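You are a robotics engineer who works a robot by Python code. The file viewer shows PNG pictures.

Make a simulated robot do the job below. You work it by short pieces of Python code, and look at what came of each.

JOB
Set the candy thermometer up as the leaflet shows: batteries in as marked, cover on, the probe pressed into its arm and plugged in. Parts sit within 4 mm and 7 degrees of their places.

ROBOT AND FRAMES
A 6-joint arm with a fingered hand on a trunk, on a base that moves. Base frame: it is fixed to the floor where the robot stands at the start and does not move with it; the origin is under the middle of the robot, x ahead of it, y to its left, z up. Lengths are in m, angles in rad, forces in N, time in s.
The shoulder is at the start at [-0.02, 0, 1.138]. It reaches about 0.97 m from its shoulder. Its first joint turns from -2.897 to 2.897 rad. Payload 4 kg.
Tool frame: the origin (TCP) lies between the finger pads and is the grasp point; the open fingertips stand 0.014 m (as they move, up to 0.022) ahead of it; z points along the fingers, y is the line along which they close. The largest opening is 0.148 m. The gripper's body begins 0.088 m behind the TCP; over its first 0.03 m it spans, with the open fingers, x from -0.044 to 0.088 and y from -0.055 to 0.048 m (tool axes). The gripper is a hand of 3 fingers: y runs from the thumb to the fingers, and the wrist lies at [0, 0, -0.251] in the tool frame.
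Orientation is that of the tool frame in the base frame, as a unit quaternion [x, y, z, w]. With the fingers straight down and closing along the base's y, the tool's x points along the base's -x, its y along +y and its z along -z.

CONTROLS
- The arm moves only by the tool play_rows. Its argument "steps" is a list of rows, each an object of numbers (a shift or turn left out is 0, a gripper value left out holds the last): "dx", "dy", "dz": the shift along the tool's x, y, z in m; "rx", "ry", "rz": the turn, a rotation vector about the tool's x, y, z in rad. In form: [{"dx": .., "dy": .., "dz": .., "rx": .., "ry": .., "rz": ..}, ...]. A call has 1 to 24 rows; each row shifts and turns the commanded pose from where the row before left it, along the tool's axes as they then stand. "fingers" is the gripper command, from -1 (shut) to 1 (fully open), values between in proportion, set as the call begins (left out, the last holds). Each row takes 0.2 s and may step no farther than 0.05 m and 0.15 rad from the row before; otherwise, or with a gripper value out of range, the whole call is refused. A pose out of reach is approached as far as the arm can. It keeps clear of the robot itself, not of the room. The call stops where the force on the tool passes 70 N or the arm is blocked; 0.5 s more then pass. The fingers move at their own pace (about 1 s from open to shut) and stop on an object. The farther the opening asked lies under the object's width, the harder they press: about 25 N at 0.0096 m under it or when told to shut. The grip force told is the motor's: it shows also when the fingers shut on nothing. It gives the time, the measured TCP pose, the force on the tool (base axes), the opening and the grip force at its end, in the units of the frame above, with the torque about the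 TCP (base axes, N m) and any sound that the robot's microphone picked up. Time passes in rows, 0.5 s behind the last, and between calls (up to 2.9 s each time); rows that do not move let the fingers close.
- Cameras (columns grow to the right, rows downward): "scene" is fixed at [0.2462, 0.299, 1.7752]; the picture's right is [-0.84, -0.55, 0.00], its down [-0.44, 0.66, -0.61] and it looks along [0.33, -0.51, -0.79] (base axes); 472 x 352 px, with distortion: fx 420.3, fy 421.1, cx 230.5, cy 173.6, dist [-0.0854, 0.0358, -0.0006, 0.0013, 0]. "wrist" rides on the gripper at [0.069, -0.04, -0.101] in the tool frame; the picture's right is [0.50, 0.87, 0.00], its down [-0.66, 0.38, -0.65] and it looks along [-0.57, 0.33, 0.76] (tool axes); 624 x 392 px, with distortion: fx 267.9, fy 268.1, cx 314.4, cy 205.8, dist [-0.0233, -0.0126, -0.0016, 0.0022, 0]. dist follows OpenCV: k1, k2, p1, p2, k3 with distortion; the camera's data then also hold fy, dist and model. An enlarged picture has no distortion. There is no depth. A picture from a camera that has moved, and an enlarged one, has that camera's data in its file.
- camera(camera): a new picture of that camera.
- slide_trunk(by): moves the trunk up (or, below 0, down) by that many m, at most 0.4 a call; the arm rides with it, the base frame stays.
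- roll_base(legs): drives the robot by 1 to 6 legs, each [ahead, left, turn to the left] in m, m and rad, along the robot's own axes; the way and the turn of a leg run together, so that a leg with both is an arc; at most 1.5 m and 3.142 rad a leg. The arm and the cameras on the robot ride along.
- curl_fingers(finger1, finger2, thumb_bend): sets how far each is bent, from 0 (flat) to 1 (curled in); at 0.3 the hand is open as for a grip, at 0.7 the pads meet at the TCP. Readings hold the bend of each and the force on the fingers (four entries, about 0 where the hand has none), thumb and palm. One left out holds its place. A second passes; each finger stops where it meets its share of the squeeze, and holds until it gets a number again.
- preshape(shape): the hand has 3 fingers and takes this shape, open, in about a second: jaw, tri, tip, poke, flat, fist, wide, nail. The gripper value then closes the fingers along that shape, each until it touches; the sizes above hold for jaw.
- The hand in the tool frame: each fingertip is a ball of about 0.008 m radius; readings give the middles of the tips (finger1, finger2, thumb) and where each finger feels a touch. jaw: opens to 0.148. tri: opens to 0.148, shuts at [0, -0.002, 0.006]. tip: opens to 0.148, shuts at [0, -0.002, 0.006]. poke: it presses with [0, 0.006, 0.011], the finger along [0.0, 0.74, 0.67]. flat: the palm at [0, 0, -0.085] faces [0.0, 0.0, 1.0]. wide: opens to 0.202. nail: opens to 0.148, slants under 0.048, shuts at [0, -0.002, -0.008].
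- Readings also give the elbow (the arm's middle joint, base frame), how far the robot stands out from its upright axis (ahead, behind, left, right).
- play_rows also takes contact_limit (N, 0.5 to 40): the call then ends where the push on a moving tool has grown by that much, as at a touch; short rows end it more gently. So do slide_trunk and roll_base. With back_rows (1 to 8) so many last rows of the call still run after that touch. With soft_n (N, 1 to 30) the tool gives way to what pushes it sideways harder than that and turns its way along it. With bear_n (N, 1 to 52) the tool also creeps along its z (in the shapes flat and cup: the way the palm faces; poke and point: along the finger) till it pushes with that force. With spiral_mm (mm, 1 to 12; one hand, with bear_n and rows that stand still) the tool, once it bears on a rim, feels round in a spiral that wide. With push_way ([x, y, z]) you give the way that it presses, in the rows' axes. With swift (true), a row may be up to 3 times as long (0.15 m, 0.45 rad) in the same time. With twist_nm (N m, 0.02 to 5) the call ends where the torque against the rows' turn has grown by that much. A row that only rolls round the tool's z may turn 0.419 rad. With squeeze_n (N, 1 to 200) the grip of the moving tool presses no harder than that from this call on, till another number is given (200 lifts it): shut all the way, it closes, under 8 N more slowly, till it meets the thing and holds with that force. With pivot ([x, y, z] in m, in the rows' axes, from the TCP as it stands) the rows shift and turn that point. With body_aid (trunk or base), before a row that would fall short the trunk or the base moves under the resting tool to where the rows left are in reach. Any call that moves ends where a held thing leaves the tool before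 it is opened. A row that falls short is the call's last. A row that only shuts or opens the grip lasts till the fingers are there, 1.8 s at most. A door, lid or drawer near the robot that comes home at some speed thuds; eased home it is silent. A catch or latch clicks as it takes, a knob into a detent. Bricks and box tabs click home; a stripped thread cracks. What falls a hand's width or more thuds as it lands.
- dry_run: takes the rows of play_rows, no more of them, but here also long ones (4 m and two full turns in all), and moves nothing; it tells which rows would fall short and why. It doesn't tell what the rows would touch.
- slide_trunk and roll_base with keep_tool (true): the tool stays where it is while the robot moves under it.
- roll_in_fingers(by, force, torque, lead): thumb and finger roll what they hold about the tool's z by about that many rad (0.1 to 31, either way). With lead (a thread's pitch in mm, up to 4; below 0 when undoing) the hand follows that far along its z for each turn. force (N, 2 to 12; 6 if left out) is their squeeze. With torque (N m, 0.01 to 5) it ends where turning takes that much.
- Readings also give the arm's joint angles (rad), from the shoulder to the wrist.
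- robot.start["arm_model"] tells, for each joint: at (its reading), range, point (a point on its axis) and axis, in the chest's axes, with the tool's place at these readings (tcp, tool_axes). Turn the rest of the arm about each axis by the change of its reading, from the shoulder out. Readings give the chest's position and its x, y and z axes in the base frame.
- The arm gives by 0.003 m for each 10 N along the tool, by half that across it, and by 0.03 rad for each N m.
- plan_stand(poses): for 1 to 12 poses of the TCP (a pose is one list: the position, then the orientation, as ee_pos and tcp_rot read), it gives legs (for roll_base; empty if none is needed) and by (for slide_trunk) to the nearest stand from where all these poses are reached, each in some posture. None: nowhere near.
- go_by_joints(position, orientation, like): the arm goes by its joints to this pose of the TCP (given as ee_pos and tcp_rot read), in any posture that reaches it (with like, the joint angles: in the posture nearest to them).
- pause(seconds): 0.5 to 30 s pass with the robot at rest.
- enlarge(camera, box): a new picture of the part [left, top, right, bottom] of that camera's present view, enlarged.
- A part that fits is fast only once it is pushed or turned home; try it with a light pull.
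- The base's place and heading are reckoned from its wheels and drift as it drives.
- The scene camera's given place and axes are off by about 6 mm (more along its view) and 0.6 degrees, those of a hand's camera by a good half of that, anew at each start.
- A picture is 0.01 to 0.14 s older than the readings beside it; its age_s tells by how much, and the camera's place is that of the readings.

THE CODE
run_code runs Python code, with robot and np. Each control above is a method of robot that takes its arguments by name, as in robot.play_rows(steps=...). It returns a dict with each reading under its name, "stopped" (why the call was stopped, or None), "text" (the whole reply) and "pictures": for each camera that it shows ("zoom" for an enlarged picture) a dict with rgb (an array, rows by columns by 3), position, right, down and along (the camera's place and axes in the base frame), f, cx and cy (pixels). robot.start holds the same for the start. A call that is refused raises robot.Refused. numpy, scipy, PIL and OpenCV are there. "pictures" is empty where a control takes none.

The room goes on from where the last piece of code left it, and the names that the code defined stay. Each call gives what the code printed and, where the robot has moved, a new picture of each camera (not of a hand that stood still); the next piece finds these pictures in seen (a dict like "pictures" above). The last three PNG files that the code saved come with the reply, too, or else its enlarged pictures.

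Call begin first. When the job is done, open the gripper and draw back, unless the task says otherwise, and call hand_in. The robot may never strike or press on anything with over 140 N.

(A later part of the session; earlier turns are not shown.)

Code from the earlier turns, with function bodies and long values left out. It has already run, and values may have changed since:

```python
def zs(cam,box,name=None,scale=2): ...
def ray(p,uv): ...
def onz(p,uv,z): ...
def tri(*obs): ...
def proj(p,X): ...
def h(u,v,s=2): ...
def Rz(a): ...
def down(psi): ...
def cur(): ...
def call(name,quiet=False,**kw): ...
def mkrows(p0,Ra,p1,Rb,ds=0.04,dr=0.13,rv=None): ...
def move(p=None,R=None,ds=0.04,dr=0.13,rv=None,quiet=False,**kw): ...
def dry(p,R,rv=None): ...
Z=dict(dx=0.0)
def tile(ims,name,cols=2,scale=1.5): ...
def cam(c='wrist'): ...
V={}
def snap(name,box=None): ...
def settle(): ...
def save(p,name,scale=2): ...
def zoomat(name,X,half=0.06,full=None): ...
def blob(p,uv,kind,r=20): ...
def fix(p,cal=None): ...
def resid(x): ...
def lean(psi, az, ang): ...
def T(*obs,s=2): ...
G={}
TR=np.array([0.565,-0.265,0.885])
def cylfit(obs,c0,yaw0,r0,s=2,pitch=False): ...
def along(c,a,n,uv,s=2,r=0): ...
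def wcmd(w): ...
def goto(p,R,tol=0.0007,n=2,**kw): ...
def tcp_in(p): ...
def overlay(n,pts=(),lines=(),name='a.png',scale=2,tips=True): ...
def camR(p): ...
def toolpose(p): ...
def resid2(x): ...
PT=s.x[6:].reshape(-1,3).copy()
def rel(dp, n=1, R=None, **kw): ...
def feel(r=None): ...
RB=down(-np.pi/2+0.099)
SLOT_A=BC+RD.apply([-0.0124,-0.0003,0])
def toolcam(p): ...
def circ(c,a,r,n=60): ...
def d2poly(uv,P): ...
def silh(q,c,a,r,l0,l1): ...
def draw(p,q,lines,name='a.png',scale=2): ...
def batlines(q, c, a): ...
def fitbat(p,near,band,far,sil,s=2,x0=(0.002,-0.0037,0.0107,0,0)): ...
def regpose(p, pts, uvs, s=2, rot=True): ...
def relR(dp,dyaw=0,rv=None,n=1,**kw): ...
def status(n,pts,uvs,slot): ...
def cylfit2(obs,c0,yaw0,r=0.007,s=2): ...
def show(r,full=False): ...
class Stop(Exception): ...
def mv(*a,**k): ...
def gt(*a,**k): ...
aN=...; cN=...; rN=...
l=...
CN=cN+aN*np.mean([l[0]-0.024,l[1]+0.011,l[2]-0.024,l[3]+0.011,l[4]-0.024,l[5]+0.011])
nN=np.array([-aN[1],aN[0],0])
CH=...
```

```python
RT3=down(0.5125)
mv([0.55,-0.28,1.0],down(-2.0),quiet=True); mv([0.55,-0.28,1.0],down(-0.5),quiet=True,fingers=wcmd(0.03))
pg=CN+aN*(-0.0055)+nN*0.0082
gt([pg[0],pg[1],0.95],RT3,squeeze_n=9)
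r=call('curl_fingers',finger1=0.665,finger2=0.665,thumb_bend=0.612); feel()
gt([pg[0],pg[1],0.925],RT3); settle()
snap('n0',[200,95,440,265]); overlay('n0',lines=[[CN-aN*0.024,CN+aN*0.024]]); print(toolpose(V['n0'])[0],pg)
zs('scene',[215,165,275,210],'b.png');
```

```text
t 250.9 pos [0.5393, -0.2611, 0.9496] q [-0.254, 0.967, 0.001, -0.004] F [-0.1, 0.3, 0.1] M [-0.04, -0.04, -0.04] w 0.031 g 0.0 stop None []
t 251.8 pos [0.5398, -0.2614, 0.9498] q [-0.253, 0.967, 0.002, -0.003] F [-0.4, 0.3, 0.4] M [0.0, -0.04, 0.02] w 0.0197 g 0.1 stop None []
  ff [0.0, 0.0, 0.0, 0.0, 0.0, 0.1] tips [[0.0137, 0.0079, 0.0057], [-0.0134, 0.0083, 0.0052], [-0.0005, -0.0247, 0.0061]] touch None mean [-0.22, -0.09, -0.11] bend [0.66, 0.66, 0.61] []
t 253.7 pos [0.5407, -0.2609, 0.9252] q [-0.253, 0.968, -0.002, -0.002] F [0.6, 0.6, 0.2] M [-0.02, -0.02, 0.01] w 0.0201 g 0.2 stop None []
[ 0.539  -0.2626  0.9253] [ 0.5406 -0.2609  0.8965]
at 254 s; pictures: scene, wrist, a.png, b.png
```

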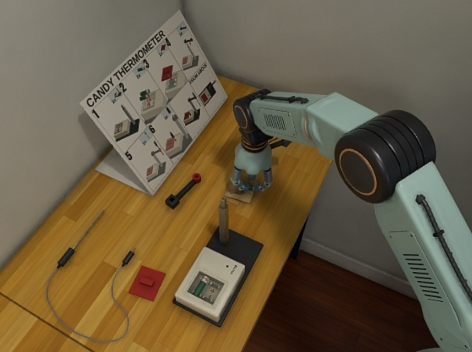

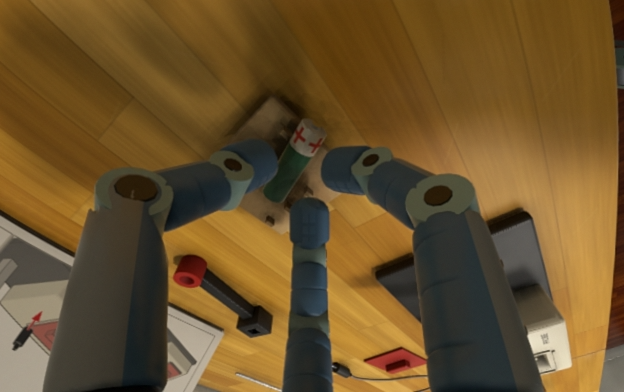

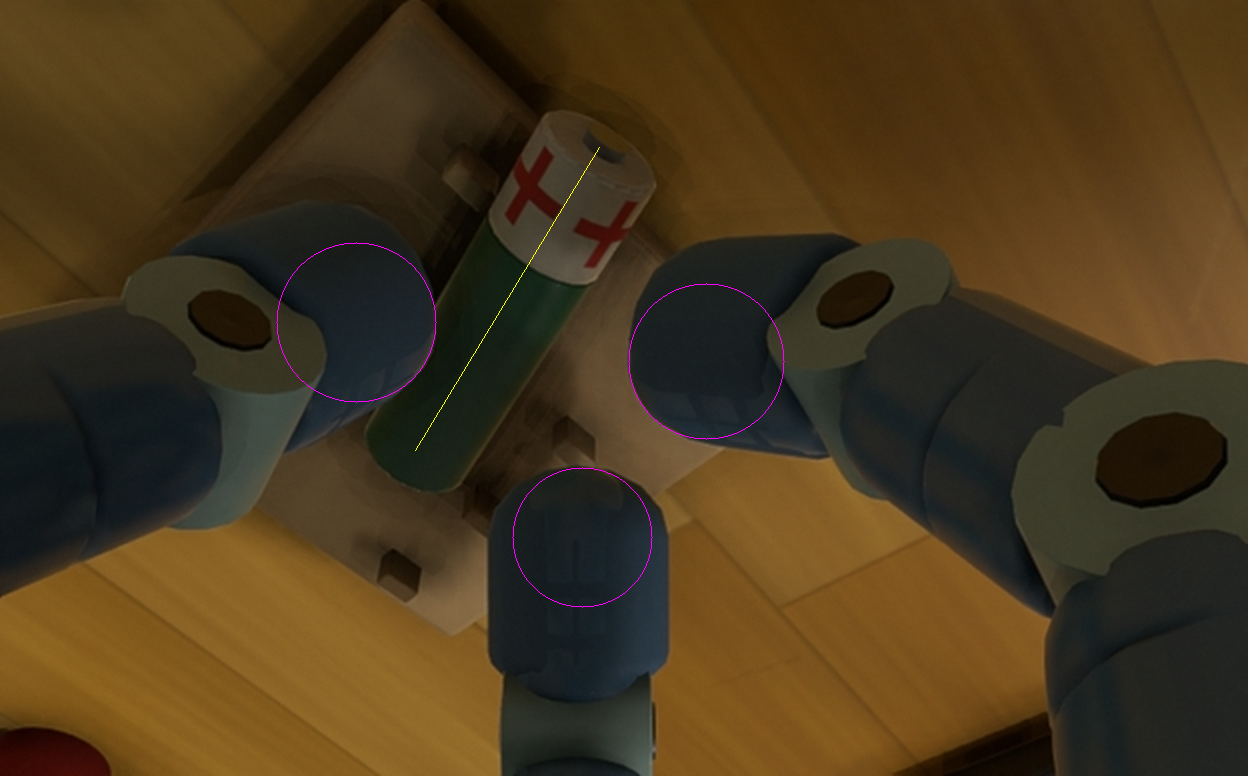

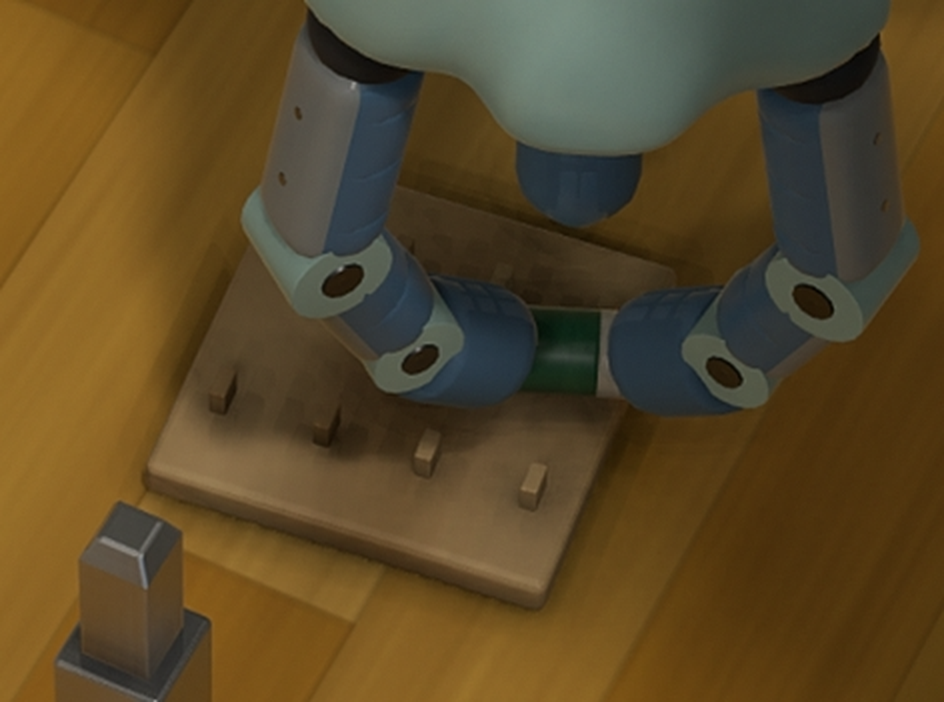

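```python
rel([0.001,0.001,-0.008],3)
rel([0,0,-0.016],18,contact_limit=2.5); feel()
snap('n1',[200,95,440,265]); save(V['n1'],'a.png'); print(toolpose(V['n1'])[0],pg)
zs('scene',[215,165,275,210],'b.png');
```

```text
t 255.0 pos [0.5407, -0.2594, 0.9172] q [-0.253, 0.968, -0.002, -0.002] F [0.1, -0.4, -0.7] M [-0.01, -0.02, -0.01] w 0.0201 g 0.0 stop None []
t 259.3 pos [0.5403, -0.2597, 0.9043] q [-0.253, 0.968, -0.002, -0.001] F [-0.6, -0.5, 2.5] M [0.0, 0.01, 0.0] w 0.0196 g 1.5 stop stopped in row 18: the force on the tool changed by as much as was asked; the commanded pose now lies on the row's line, as far along as the tool got []
  ff [0.4, 2.4, 0.0, 0.0, 0.7, 0.1] tips [[0.0128, 0.008, 0.0065], [-0.0147, 0.008, 0.0064], [0.0, -0.0244, 0.0056]] touch [[0.0127, 0.0013, 0.0076], [-0.019, 0.0092, 0.0116], [0.0043, -0.0203, 0.0101]] mean None bend [0.66, 0.65, 0.61] []
[ 0.5412 -0.2611  0.9029] [ 0.5406 -0.2609  0.8965]
at 259 s; pictures: scene, wrist, a.png, b.png
```

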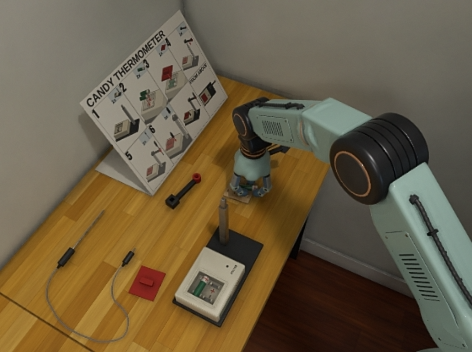

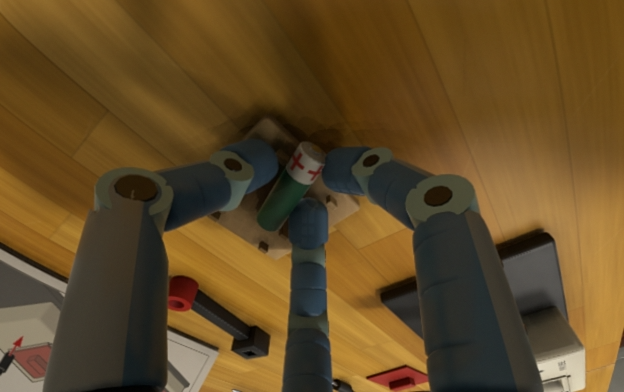

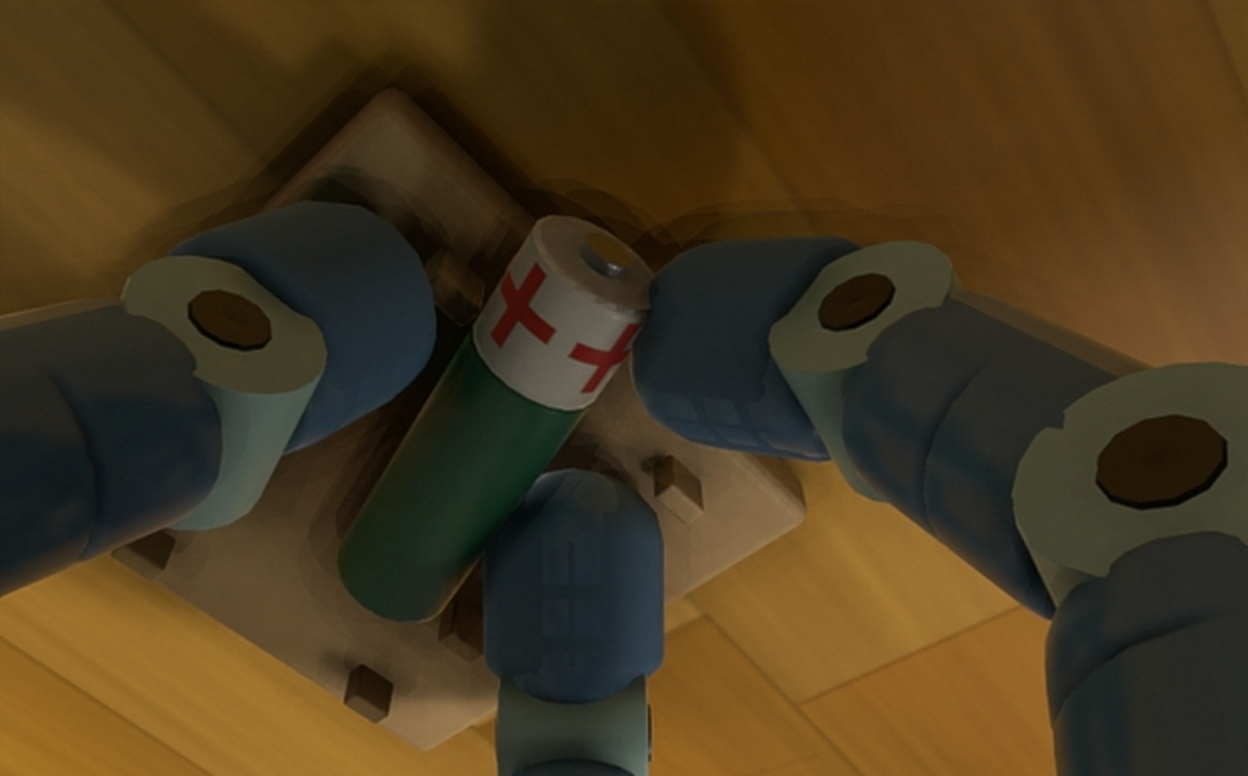

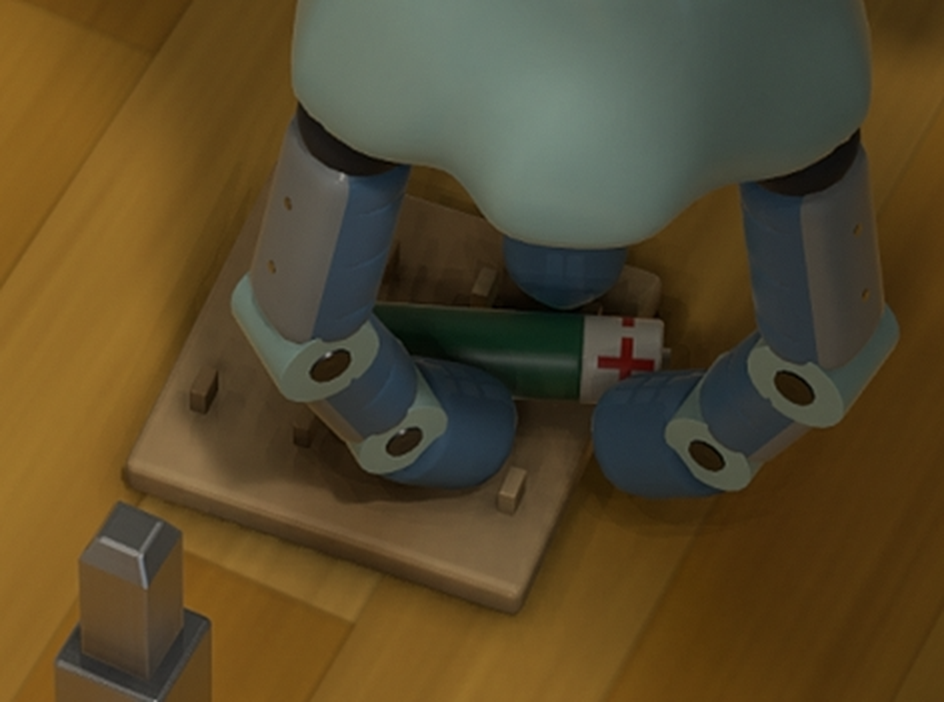

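```python
rel(RT3.apply([-0.001,0,0])+[0,0,0.0015],2); feel()
r=call('curl_fingers',finger1=0.68,finger2=0.68,thumb_bend=0.72); feel()
r=rel([0,0,0.012],6); feel()
snap('n2',[200,95,440,265]); 
call('pause',seconds=3); feel()
snap('n3',[200,95,440,265]); tile([V['n2'],V['n3']],'a.png',scale=1.3)
zs('scene',[215,165,275,210],'b.png');
```

```text
t 260.1 pos [0.542, -0.26, 0.9042] q [-0.253, 0.968, -0.002, -0.002] F [-0.4, 0.4, -0.4] M [0.0, 0.0, -0.02] w 0.0196 g 0.0 stop stopped in row 2: the held thing left the tool; the commanded pose is now the measured one []
  ff [0.1, 0.1, 0.0, 0.0, 0.2, 0.0] tips [[0.0137, 0.0084, 0.0066], [-0.0139, 0.0078, 0.0058], [-0.0001, -0.0253, 0.0065]] touch None mean None bend [0.66, 0.66, 0.61] []
t 261.4 pos [0.5425, -0.2601, 0.9063] q [-0.254, 0.967, -0.003, -0.001] F [1.2, 0.0, 5.7] M [-0.08, -0.06, 0.03] w 0.0134 g 7.1 stop None []
  ff [3.0, 2.3, 0.0, 0.0, 9.1, 0.1] tips [[0.0097, 0.0056, 0.007], [-0.0103, 0.006, 0.0066], [-0.0004, -0.0201, 0.0083]] touch [[0.0116, 0.001, 0.0093], [-0.0098, -0.0002, 0.0079], [0.0015, -0.0178, 0.0123]] mean [0.78, 0.22, 2.17] bend [0.67, 0.68, 0.67] []
t 263.0 pos [0.5425, -0.2593, 0.9152] q [-0.254, 0.967, -0.002, -0.002] F [-0.5, 0.0, -0.1] M [0.02, 0.0, 0.01] w 0.0128 g 4.1 stop None []
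  ff [2.9, 1.8, 0.0, 0.0, 4.9, 0.0] tips [[0.0101, 0.0063, 0.0062], [-0.0098, 0.0066, 0.0055], [-0.0005, -0.0192, 0.01]] touch [[0.0101, 0.0007, 0.0095], [-0.0097, 0.001, 0.0085], [0.0004, -0.0133, 0.0107]] mean None bend [0.68, 0.68, 0.68] []
t 266.0 pos [0.5424, -0.2593, 0.9149] q [-0.254, 0.967, -0.002, -0.002] F [0.3, 0.2, 0.7] M [-0.01, -0.06, 0.02] w 0.0127 g 4.8 stop None []
  ff [2.8, 1.8, 0.0, 0.0, 5.0, 0.1] tips [[0.0103, 0.0055, 0.0054], [-0.0105, 0.0065, 0.0065], [-0.0005, -0.0192, 0.01]] touch [[0.0098, 0.0008, 0.0088], [-0.0095, 0.0008, 0.0091], [-0.0001, -0.0124, 0.011]] mean [-0.12, 0.17, -0.14] bend [0.68, 0.68, 0.68] []
at 266 s; pictures: scene, wrist, a.png, b.png
```

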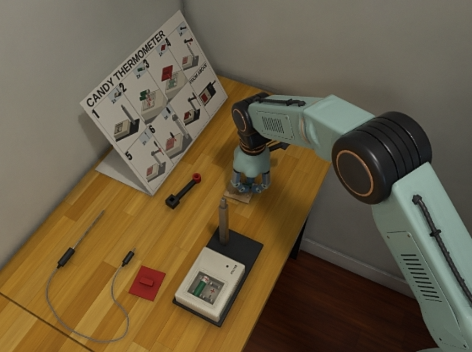

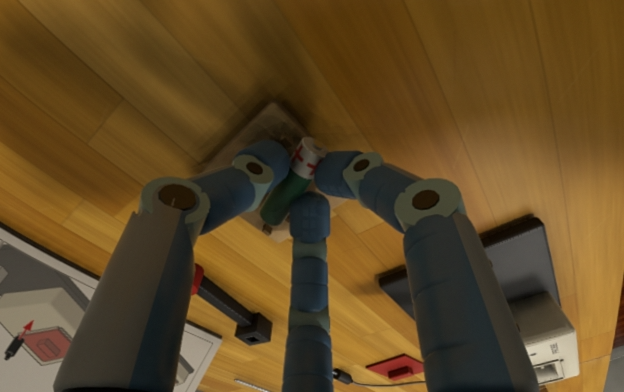

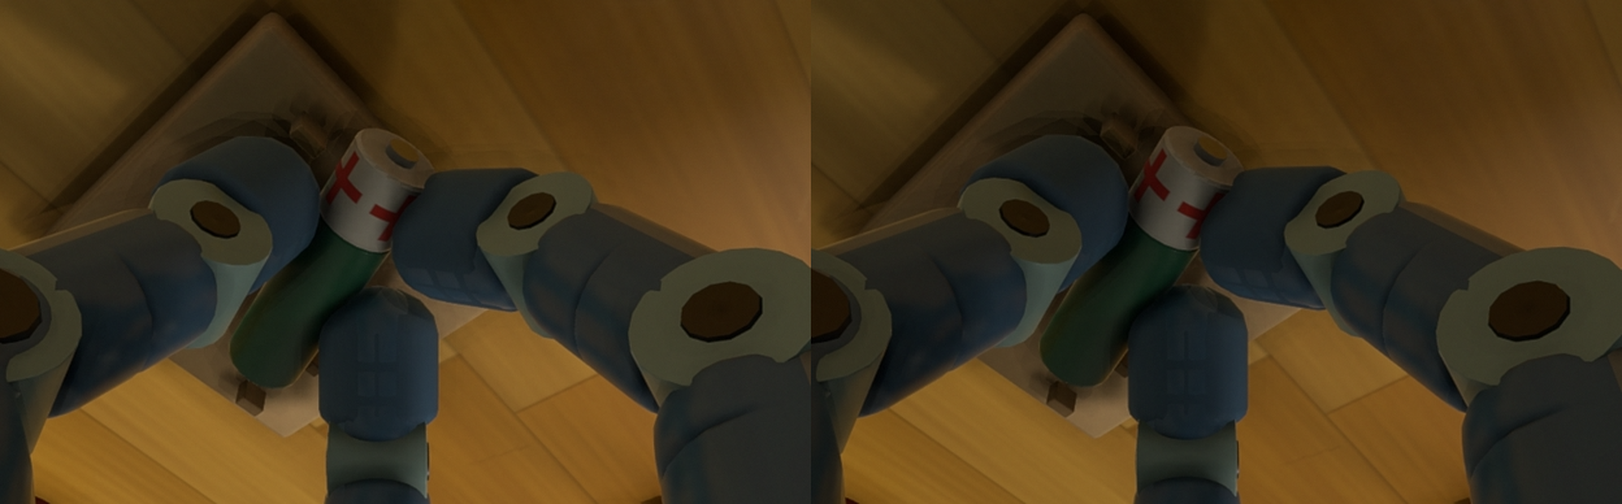

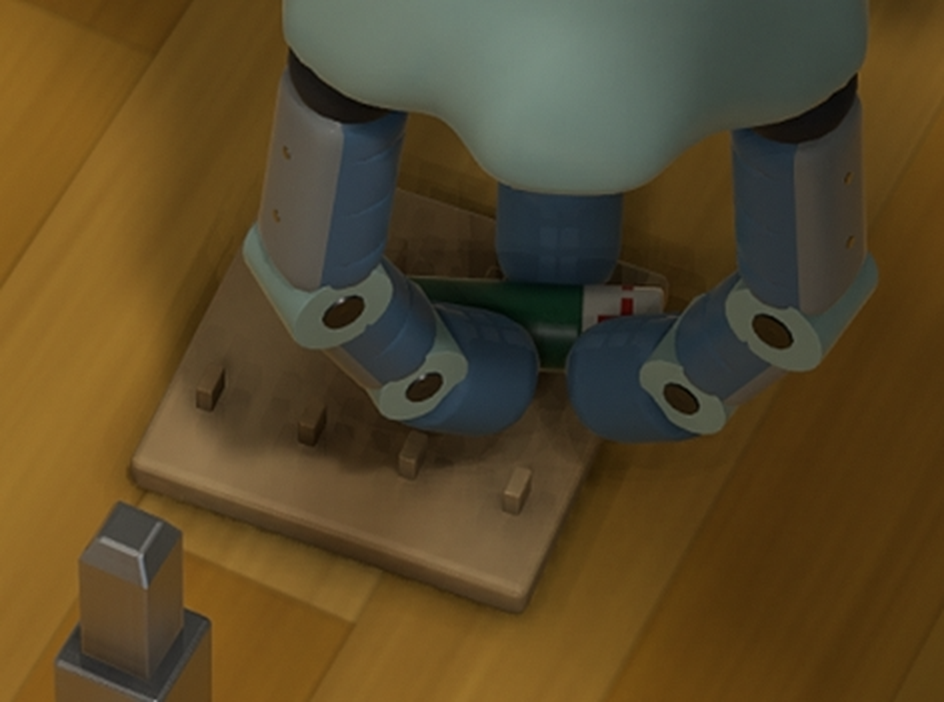

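```python
mv([0.5424,-0.2593,0.925],RT3,ds=0.005)
mv([0.55,-0.37,0.925],down(0.0),ds=0.012,dr=0.06); feel()
mv([0.55,-0.37,0.908],down(0.0),ds=0.005)
rel([0,0,-0.012],14,contact_limit=2.5); feel()
snap('n4',[200,95,440,265]); save(V['n4'],'a.png')
```

```text
t 266.9 pos [0.5415, -0.2607, 0.9276] q [-0.254, 0.967, -0.002, -0.002] F [-0.1, -0.8, -0.4] M [-0.01, -0.04, 0.03] w 0.0127 g 5.0 stop None []
t 269.3 pos [0.5499, -0.3693, 0.9224] q [0.003, 1.0, 0.0, 0.001] F [-0.3, 0.0, 0.7] M [-0.01, 0.01, 0.03] w 0.0121 g 4.6 stop None []
  ff [2.8, 1.8, 0.1, 0.1, 4.7, 0.0] tips [[0.0103, 0.0055, 0.0054], [-0.0105, 0.0065, 0.0065], [-0.0005, -0.0192, 0.01]] touch [[0.0102, -0.0001, 0.0093], [-0.0087, 0.0002, 0.009], [0.0, -0.0125, 0.0111]] mean None bend [0.68, 0.68, 0.68] []
t 270.3 pos [0.5503, -0.3699, 0.9084] q [-0.002, 1.0, 0.0, 0.001] F [-0.3, 0.0, -0.3] M [0.02, -0.01, -0.01] w 0.0121 g 4.3 stop None []
t 273.6 pos [0.5501, -0.3693, 0.8987] q [-0.002, 1.0, -0.001, 0.001] F [-0.3, 0.9, 0.9] M [-0.02, -0.01, -0.03] w 0.0123 g 5.3 stop stopped in row 14: the force on the tool changed by as much as was asked; the commanded pose now lies on the row's line, as far along as the tool got []
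  ff [2.8, 2.5, 0.0, 0.0, 5.0, 0.0] tips [[0.0103, 0.0055, 0.0054], [-0.0105, 0.0065, 0.0065], [-0.0005, -0.0192, 0.01]] touch [[0.0108, 0.0015, 0.0091], [-0.0104, 0.0018, 0.0092], [0.0004, -0.0133, 0.0109]] mean None bend [0.68, 0.68, 0.68] []
at 274 s; pictures: scene, wrist, a.png
```

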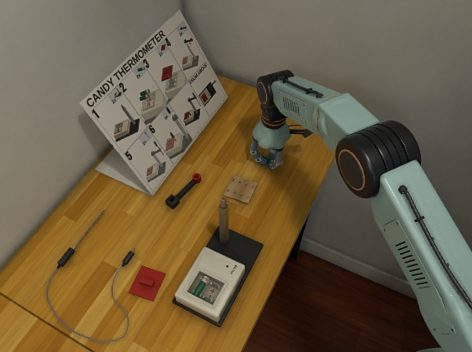

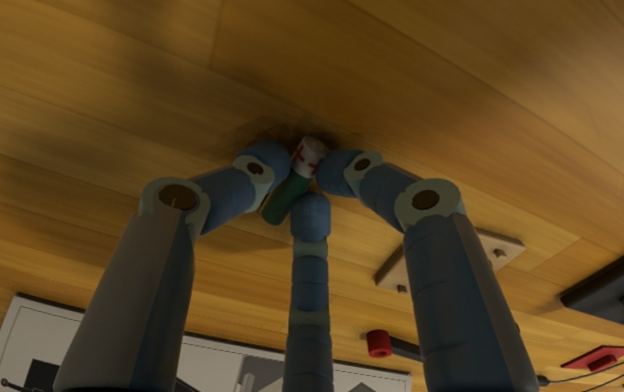

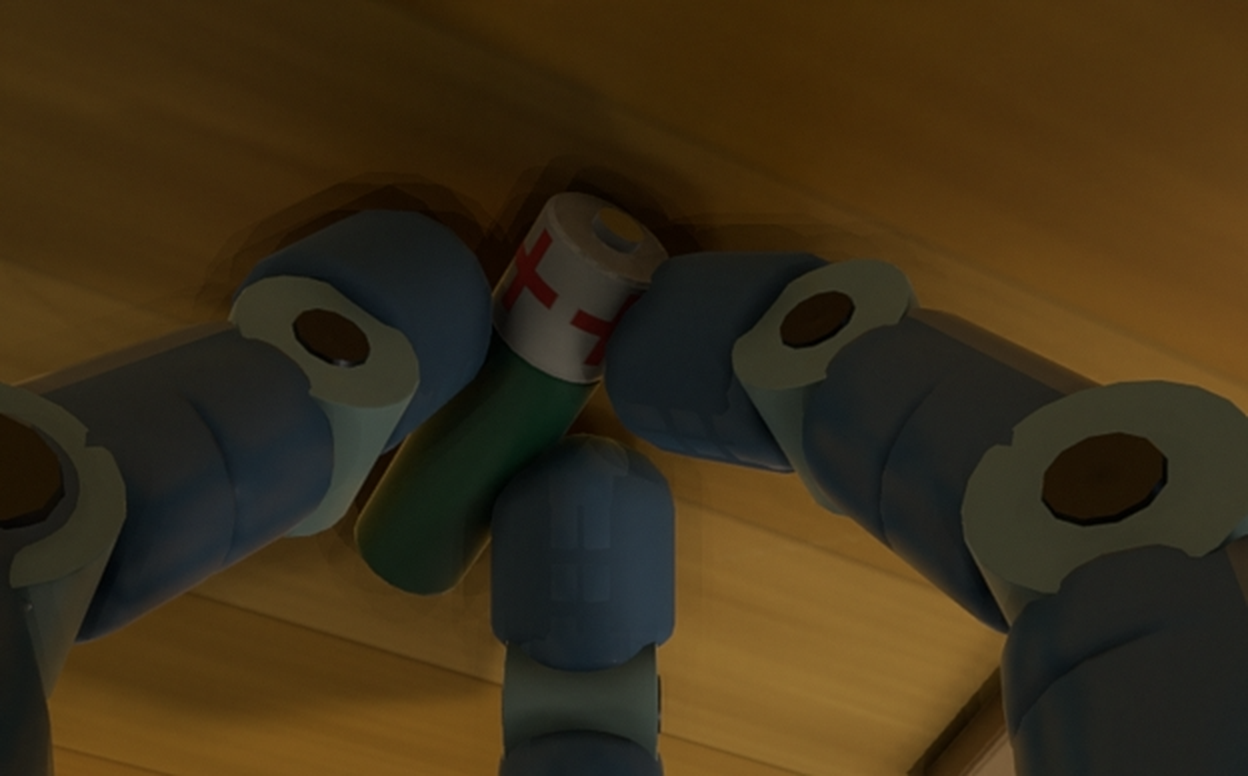

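```python
r=call('curl_fingers',finger1=0.645,finger2=0.645,thumb_bend=0.61); feel()
snap('n5',[200,95,440,265]); call('pause',seconds=2); feel(); snap('n6',[200,95,440,265])
call('pause',seconds=2); snap('n7',[200,95,440,265])
tile([V['n5'],V['n6'],V['n7']],'a.png',scale=1.2)
```

```text
t 274.8 pos [0.5501, -0.3696, 0.8983] q [-0.002, 1.0, 0.0, 0.001] F [-0.8, -0.5, -0.4] M [0.05, -0.05, 0.01] w 0.0239 g 0.1 stop None []
  ff [0.1, 0.0, 0.0, 0.1, 0.1, 0.0] tips [[0.0154, 0.0102, 0.0067], [-0.016, 0.0097, 0.0057], [-0.0003, -0.0256, 0.0055]] touch None mean [0.27, -0.05, 0.24] bend [0.64, 0.64, 0.61] []
t 276.8 pos [0.5501, -0.3696, 0.8983] q [-0.002, 1.0, 0.0, 0.001] F [-1.0, -0.8, 0.7] M [0.0, 0.01, -0.01] w 0.0238 g 0.1 stop None []
  ff [0.1, 0.0, 0.0, 0.0, 0.0, 0.0] tips [[0.0154, 0.0102, 0.0067], [-0.0166, 0.0087, 0.0065], [-0.0003, -0.0256, 0.0055]] touch None mean [0.23, -0.07, 0.29] bend [0.64, 0.64, 0.61] []
t 278.8 pos [0.5501, -0.3696, 0.8983] q [-0.002, 1.0, 0.0, 0.001] F [-0.1, 0.4, -0.4] M [0.0, 0.0, -0.01] w 0.0238 g 0.1 stop None []
at 279 s; pictures: scene, wrist, a.png
```

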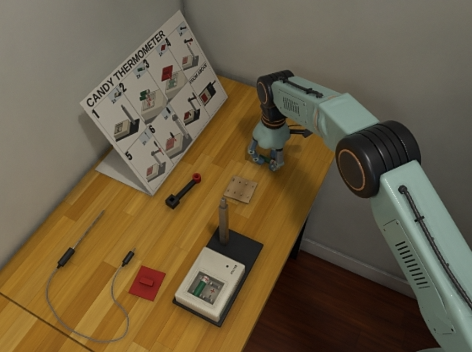

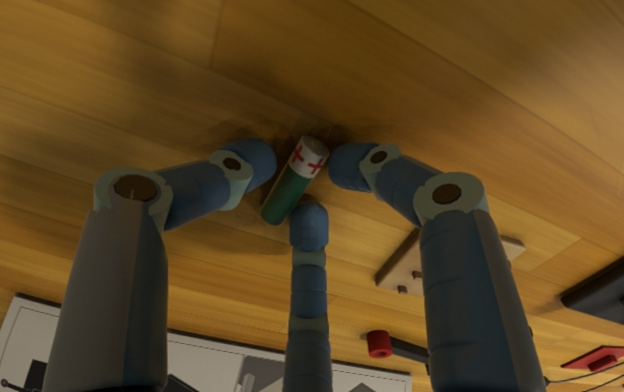

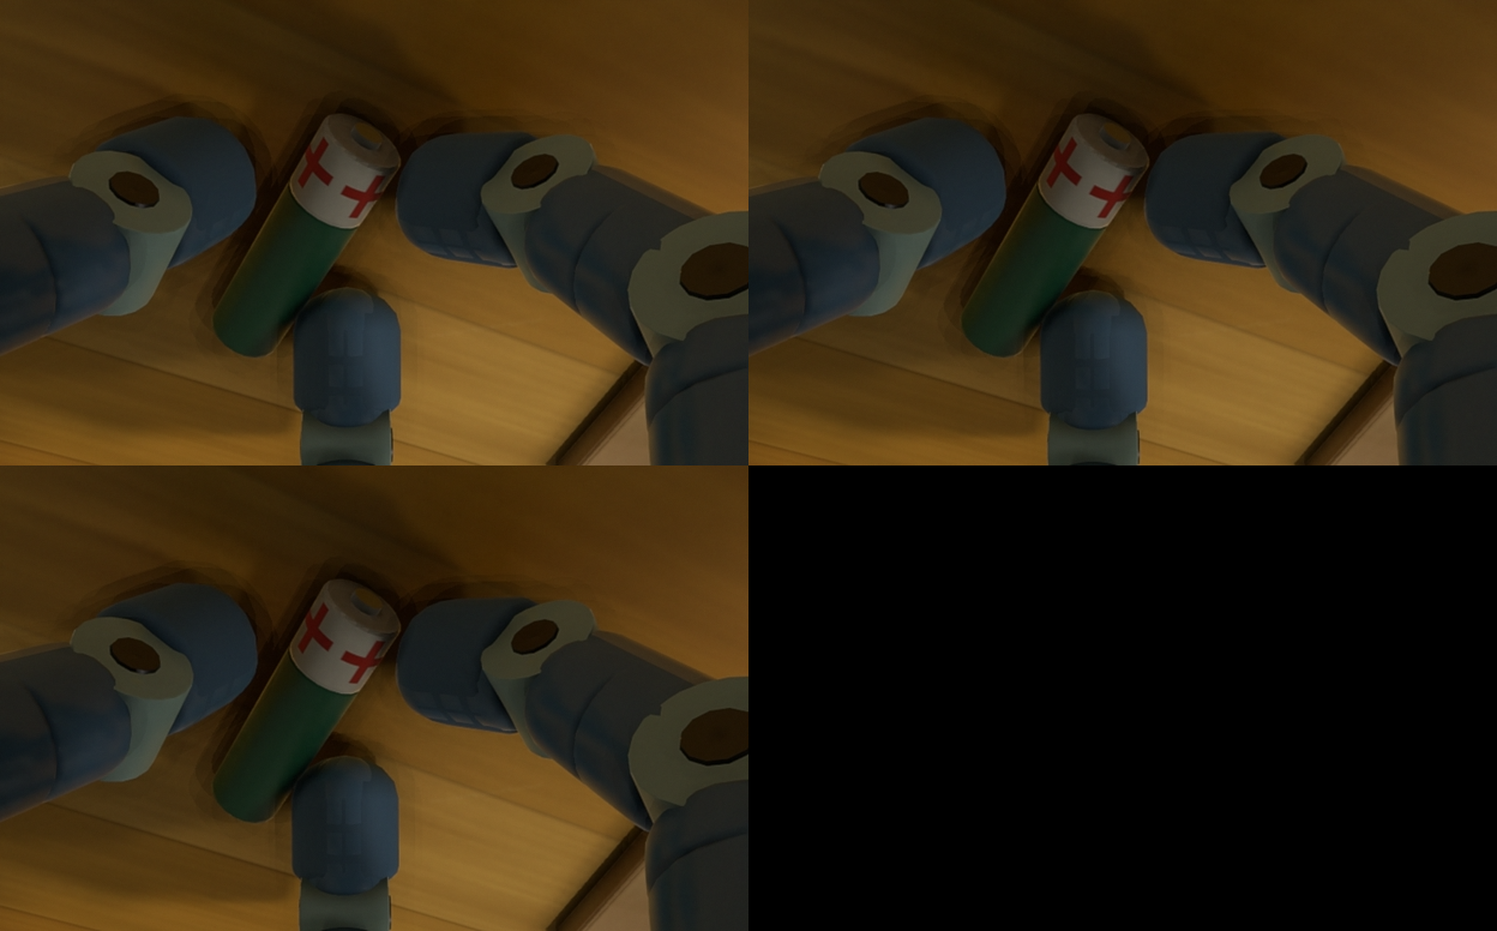

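```python
rel([0,0,0.035],7)
call('preshape',shape='jaw',quiet=True)
CN=np.array([0.5576,-0.3756,0.8887]); RT4=down(-np.pi)
mv([CN[0],CN[1]-0.005,0.95],down(-1.6),fingers=wcmd(0.034),squeeze_n=200,quiet=True)
gt([CN[0],CN[1]-0.0055,0.93],RT4)
gt([CN[0],CN[1]-0.0055,0.915],RT4); settle()
snap('o0',[200,95,440,265]); overlay('o0',lines=[[CN-[0.024,0,0],CN+[0.024,0,0]]]); print(toolpose(V['o0'])[0])
```

```text
t 280.4 pos [0.5505, -0.3693, 0.9341] q [-0.002, 1.0, -0.001, 0.001] F [0.1, 0.3, -0.3] M [-0.01, 0.03, -0.01] w 0.0238 g 0.1 stop None []
t 288.1 pos [0.5568, -0.3823, 0.9321] q [1.0, 0.001, 0.001, 0.001] F [0.5, -0.1, -0.1] M [0.0, -0.03, -0.01] w 0.0337 g 0.1 stop None []
t 289.9 pos [0.5578, -0.3837, 0.9165] q [1.0, 0.003, -0.001, 0.002] F [0.8, 0.7, 0.0] M [-0.02, -0.01, 0.01] w 0.0337 g 0.0 stop None []
[ 0.5584 -0.383   0.9156]
at 290 s; pictures: scene, wrist, a.png
```

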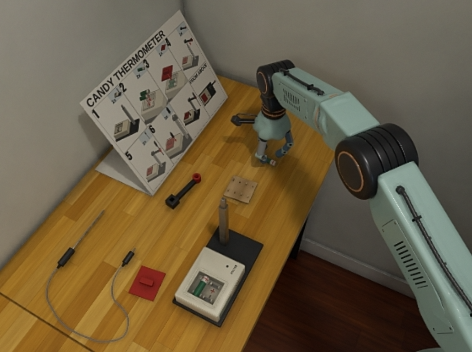

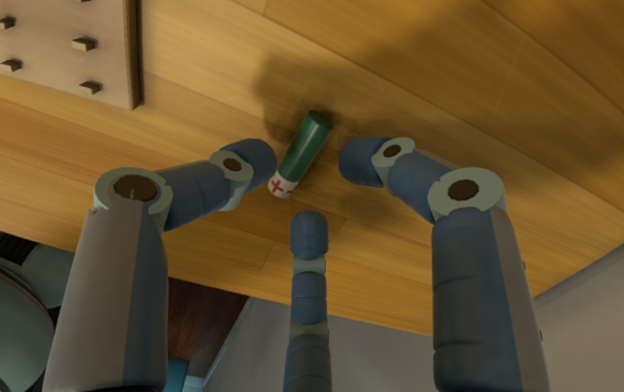

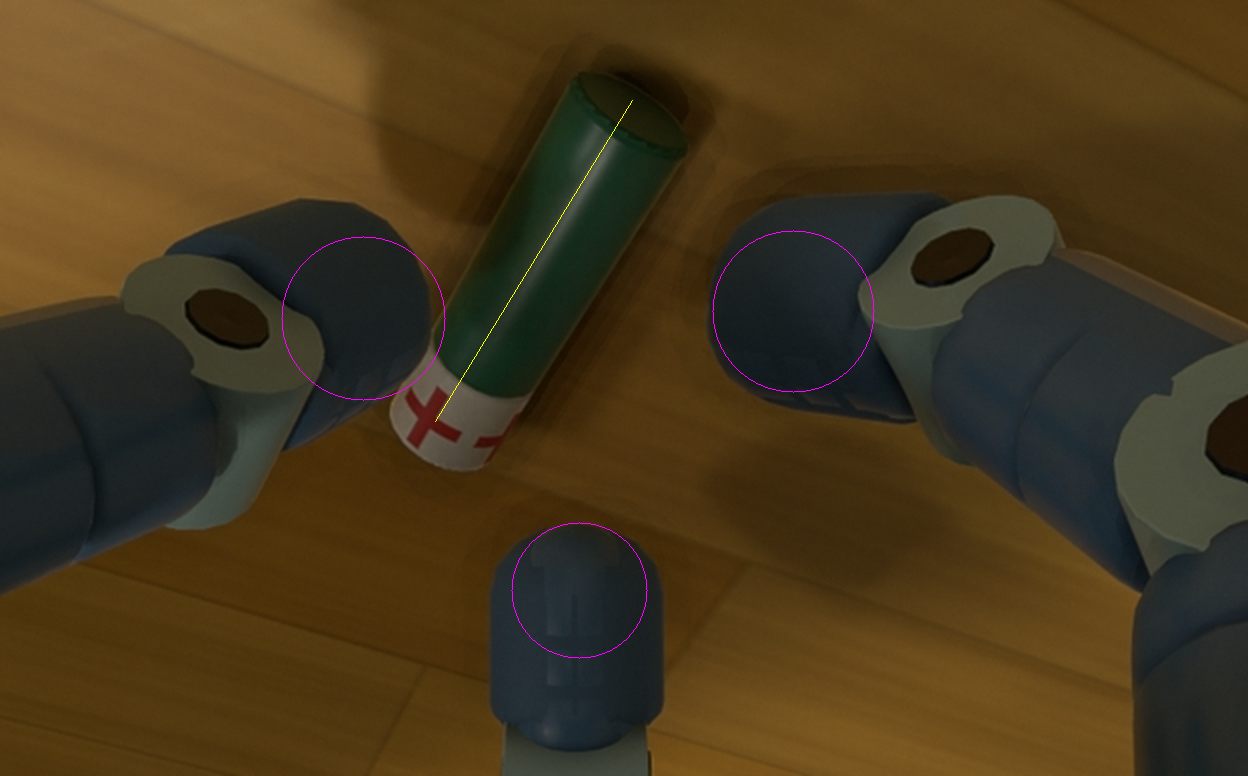

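```python
rel([-0.0012,0.003,-0.010],4)
rel([0,0,-0.012],14,contact_limit=2.5); feel()
rel([0,0,0.001],1)
r=call('play_rows',steps=[Z]*8,fingers=-1,squeeze_n=9); feel()
r=rel([0,0,0.008],4); feel()
snap('o1',[200,95,440,265]); 
call('pause',seconds=4); feel()
snap('o2',[200,95,440,265]); tile([V['o1'],V['o2']],'a.png',scale=1.3)
```

```text
t 291.4 pos [0.5546, -0.3783, 0.9058] q [1.0, 0.003, -0.001, 0.002] F [0.2, 0.1, -0.4] M [0.03, -0.03, 0.01] w 0.0337 g 0.0 stop None []
t 294.9 pos [0.5563, -0.3791, 0.895] q [1.0, 0.003, -0.001, 0.002] F [-0.7, -0.2, -0.1] M [-0.02, -0.01, 0.0] w 0.0345 g 0.0 stop stopped in row 14: the force on the tool changed by as much as was asked; the commanded pose now lies on the row's line, as far along as the tool got []
  ff [0.2, 0.0, 0.1, 0.0, 0.2, 0.0] tips [[0.0216, 0.0131, 0.0059], [-0.0207, 0.013, 0.0052], [-0.0005, -0.0244, 0.0056]] touch None mean None bend [0.61, 0.61, 0.61] []
t 295.4 pos [0.556, -0.3779, 0.8957] q [1.0, 0.003, -0.001, 0.002] F [-0.2, -0.2, 0.3] M [-0.03, -0.02, 0.0] w 0.0344 g 0.1 stop None []
t 297.6 pos [0.556, -0.3778, 0.8956] q [1.0, 0.003, -0.001, 0.002] F [-0.2, -0.4, 1.1] M [0.02, 0.02, -0.01] w 0.0103 g 8.4 stop None []
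  ff [0.0, 0.0, 0.1, 0.0, 10.2, 0.0] tips [[0.0057, 0.0042, 0.0057], [-0.0043, 0.0047, 0.0055], [-0.0001, -0.0192, 0.0072]] touch [None, None, [-0.0007, -0.0154, 0.0068]] mean [-0.02, -0.22, 0.66] bend [0.7, 0.7, 0.64] []
t 298.7 pos [0.5564, -0.3784, 0.9044] q [1.0, 0.003, -0.001, 0.002] F [0.4, 0.6, -0.5] M [-0.03, -0.01, -0.02] w 0.0104 g 9.4 stop None []
  ff [0.0, 0.0, 0.0, 0.0, 10.0, 0.0] tips [[0.0057, 0.0042, 0.0057], [-0.0063, 0.0051, 0.0064], [-0.0001, -0.0192, 0.0072]] touch [None, None, [0.0001, -0.0144, 0.0077]] mean None bend [0.7, 0.7, 0.64] []
t 302.7 pos [0.5563, -0.3783, 0.9042] q [1.0, 0.003, -0.001, 0.002] F [0.0, 0.0, -0.3] M [-0.02, 0.02, 0.02] w 0.0104 g 8.6 stop None []
  ff [0.0, 0.0, 0.1, 0.1, 10.0, 0.0] tips [[0.0057, 0.0042, 0.0057], [-0.0063, 0.0051, 0.0064], [-0.0001, -0.0192, 0.0072]] touch [None, None, [0.0, -0.0152, 0.0068]] mean [-0.04, -0.12, -0.33] bend [0.7, 0.7, 0.64] []
at 303 s; pictures: scene, wrist, a.png
```

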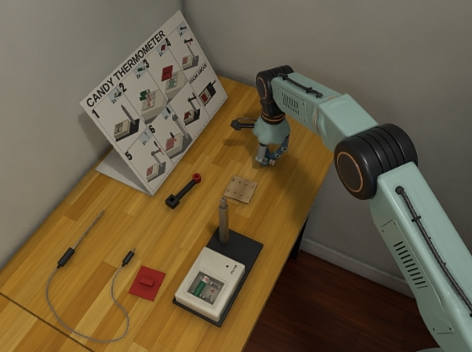

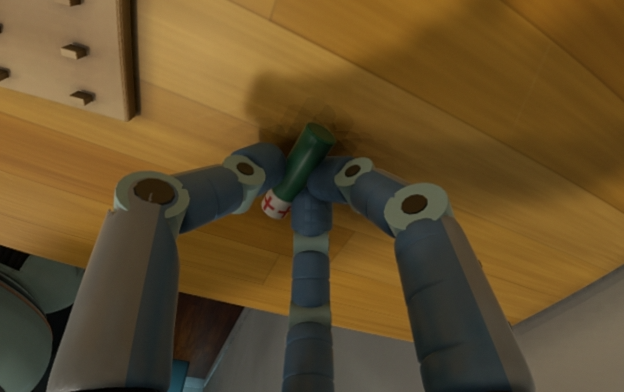

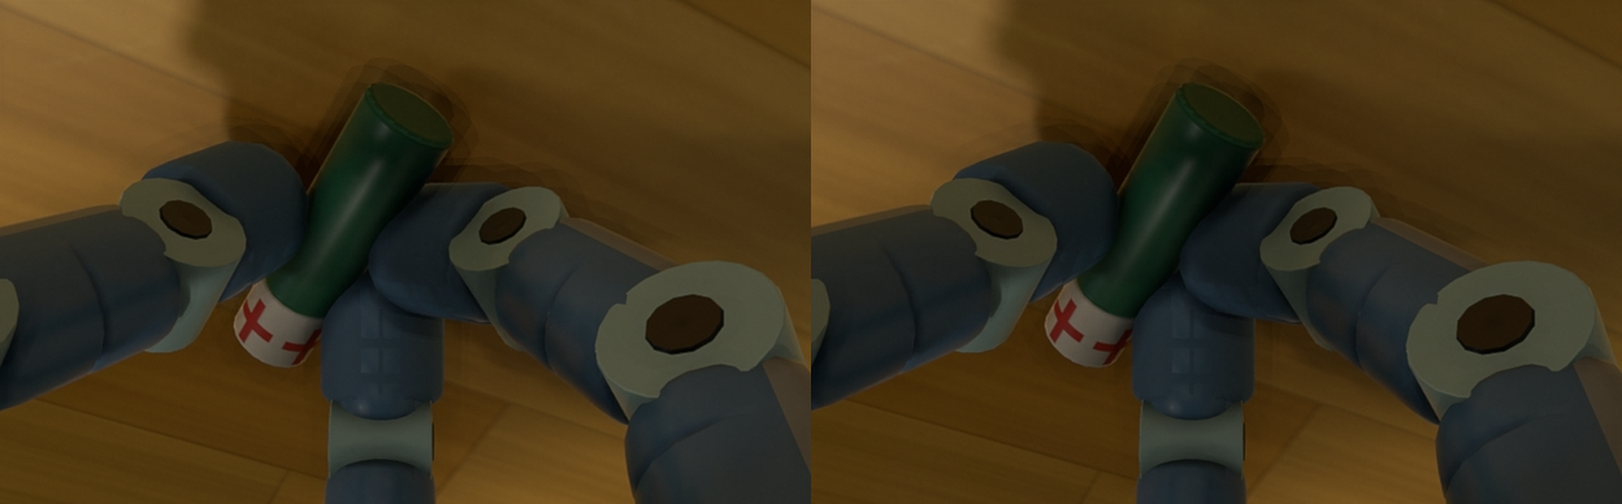

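```python
mv([0.54,-0.37,0.93],down(-np.pi),ds=0.01,quiet=True)
mv([0.50,-0.30,0.94],RB,ds=0.015,dr=0.1); feel()
mv([0.43,-0.19,0.96],RB,ds=0.015,quiet=True) if False else None
mv([0.48,-0.24,1.12],RB,ds=0.02); feel()
pA=SLOT_A+RB.apply([0,0.008,0])
mv([pA[0],pA[1],1.12],RB,ds=0.025)
gt([pA[0],pA[1],0.962],RB,ds=0.02); settle(); feel()
snap('p0',[230,70,400,250]); save(V['p0'],'a.png')
```

```text
t 307.7 pos [0.5001, -0.2991, 0.9436] q [0.672, 0.74, 0.001, 0.0] F [-0.4, 0.1, -0.4] M [0.01, 0.01, -0.03] w 0.0104 g 9.9 stop None []
  ff [0.2, 0.0, 0.0, 0.1, 9.9, 0.0] tips [[0.0059, 0.0055, 0.0055], [-0.0063, 0.0051, 0.0064], [-0.0001, -0.0192, 0.0072]] touch [None, None, [0.0, -0.0153, 0.0073]] mean None bend [0.7, 0.7, 0.64] []
t 310.1 pos [0.4809, -0.2416, 1.1179] q [0.671, 0.741, -0.001, 0.001] F [-1.0, -0.3, -1.2] M [0.0, 0.0, 0.01] w 0.0104 g 9.3 stop None []
  ff [0.1, 0.0, 0.0, 0.0, 9.8, 0.0] tips [[0.0059, 0.0055, 0.0055], [-0.0063, 0.0051, 0.0064], [-0.0001, -0.0192, 0.0072]] touch [None, None, [0.0005, -0.0148, 0.0068]] mean None bend [0.7, 0.7, 0.64] []
t 312.6 pos [0.4713, 0.0284, 1.1194] q [0.671, 0.741, -0.002, 0.002] F [0.5, -0.3, -0.8] M [0.02, -0.01, 0.02] w 0.0104 g 9.0 stop None []
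t 315.7 pos [0.4735, 0.027, 0.9599] q [0.67, 0.742, 0.0, 0.001] F [-0.5, 0.1, -0.1] M [0.0, 0.01, 0.0] w 0.0104 g 9.4 stop None []
  ff [0.0, 0.0, 0.0, 0.0, 9.6, 0.0] tips [[0.0059, 0.0055, 0.0055], [-0.0053, 0.0043, 0.0057], [-0.0001, -0.0192, 0.0072]] touch [None, None, [-0.0005, -0.0148, 0.0071]] mean [-0.25, 0.08, -0.2] bend [0.7, 0.7, 0.64] []
at 316 s; pictures: scene, wrist, a.png
```

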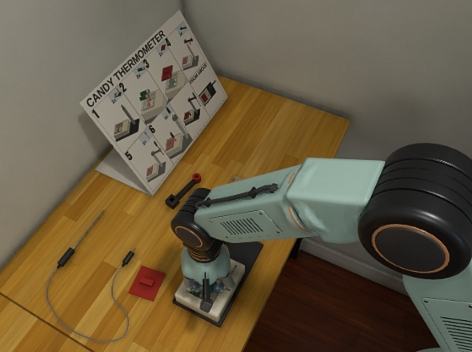

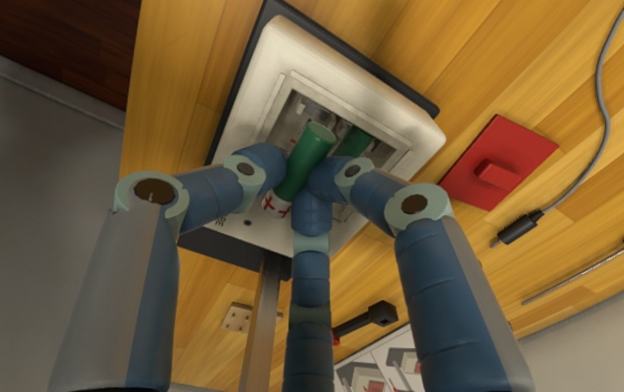

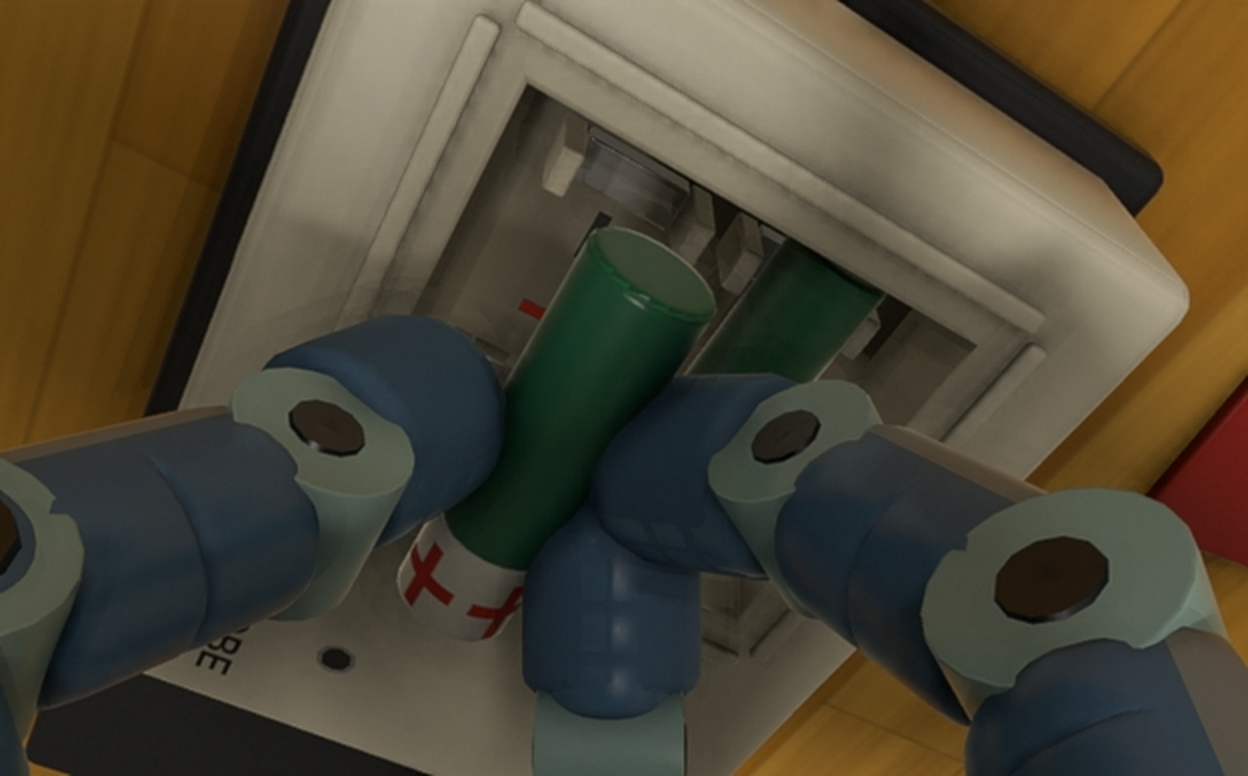

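```python
cb,ab=fitbat(V['p0'],[(589,240),(615,227),(660,243),(700,273),(716,303),(700,323),(650,306)],[(449,530),(480,558),(520,570)],[(399,580),(412,610),(445,633),(485,638)],[(560,290),(530,342),(510,378),(700,338),(675,375),(420,532),(405,562),(515,612)],x0=(0.002,-0.009,0.004,0,0))
q=toolcam(V['p0']); draw(V['p0'],q,batlines(q,cb,ab))
e=status('p0',[PT[0],G['c1'],G['c2'],G['Ao-'],G['c3']],[(336,658),(527,84),(977,346),(563,172),(739,612)],SLOT_A) if False else status('p0',[PT[0],G['c1'],G['c2'],G['Ao-']],[(336,658),(527,84),(977,346),(563,172)],SLOT_A)
```

```text
[ 0.0014 -0.0084  0.005  -0.0184  0.0363] [1.  0.1 0.2 0.8 0.1 0.7 0.1 0.1 0.3 0.6 0.7 0.5 0.1 0.2 0.7 0.5 0.7 0.5 0.4 0.4 0.5 0.3]
reg [-0.0005 -0.0009  0.0001 -0.0021] [-0.6  0.7  1.1 -0.1 -0.4 -1.2 -0.3  0.7 -0.1  0. ]
battery rel slot (dev frame, mm) [-1.3 -0.3 23.4] axis [ 0.0213 -0.9992 -0.033 ]
at 316 s; pictures: a.png
```

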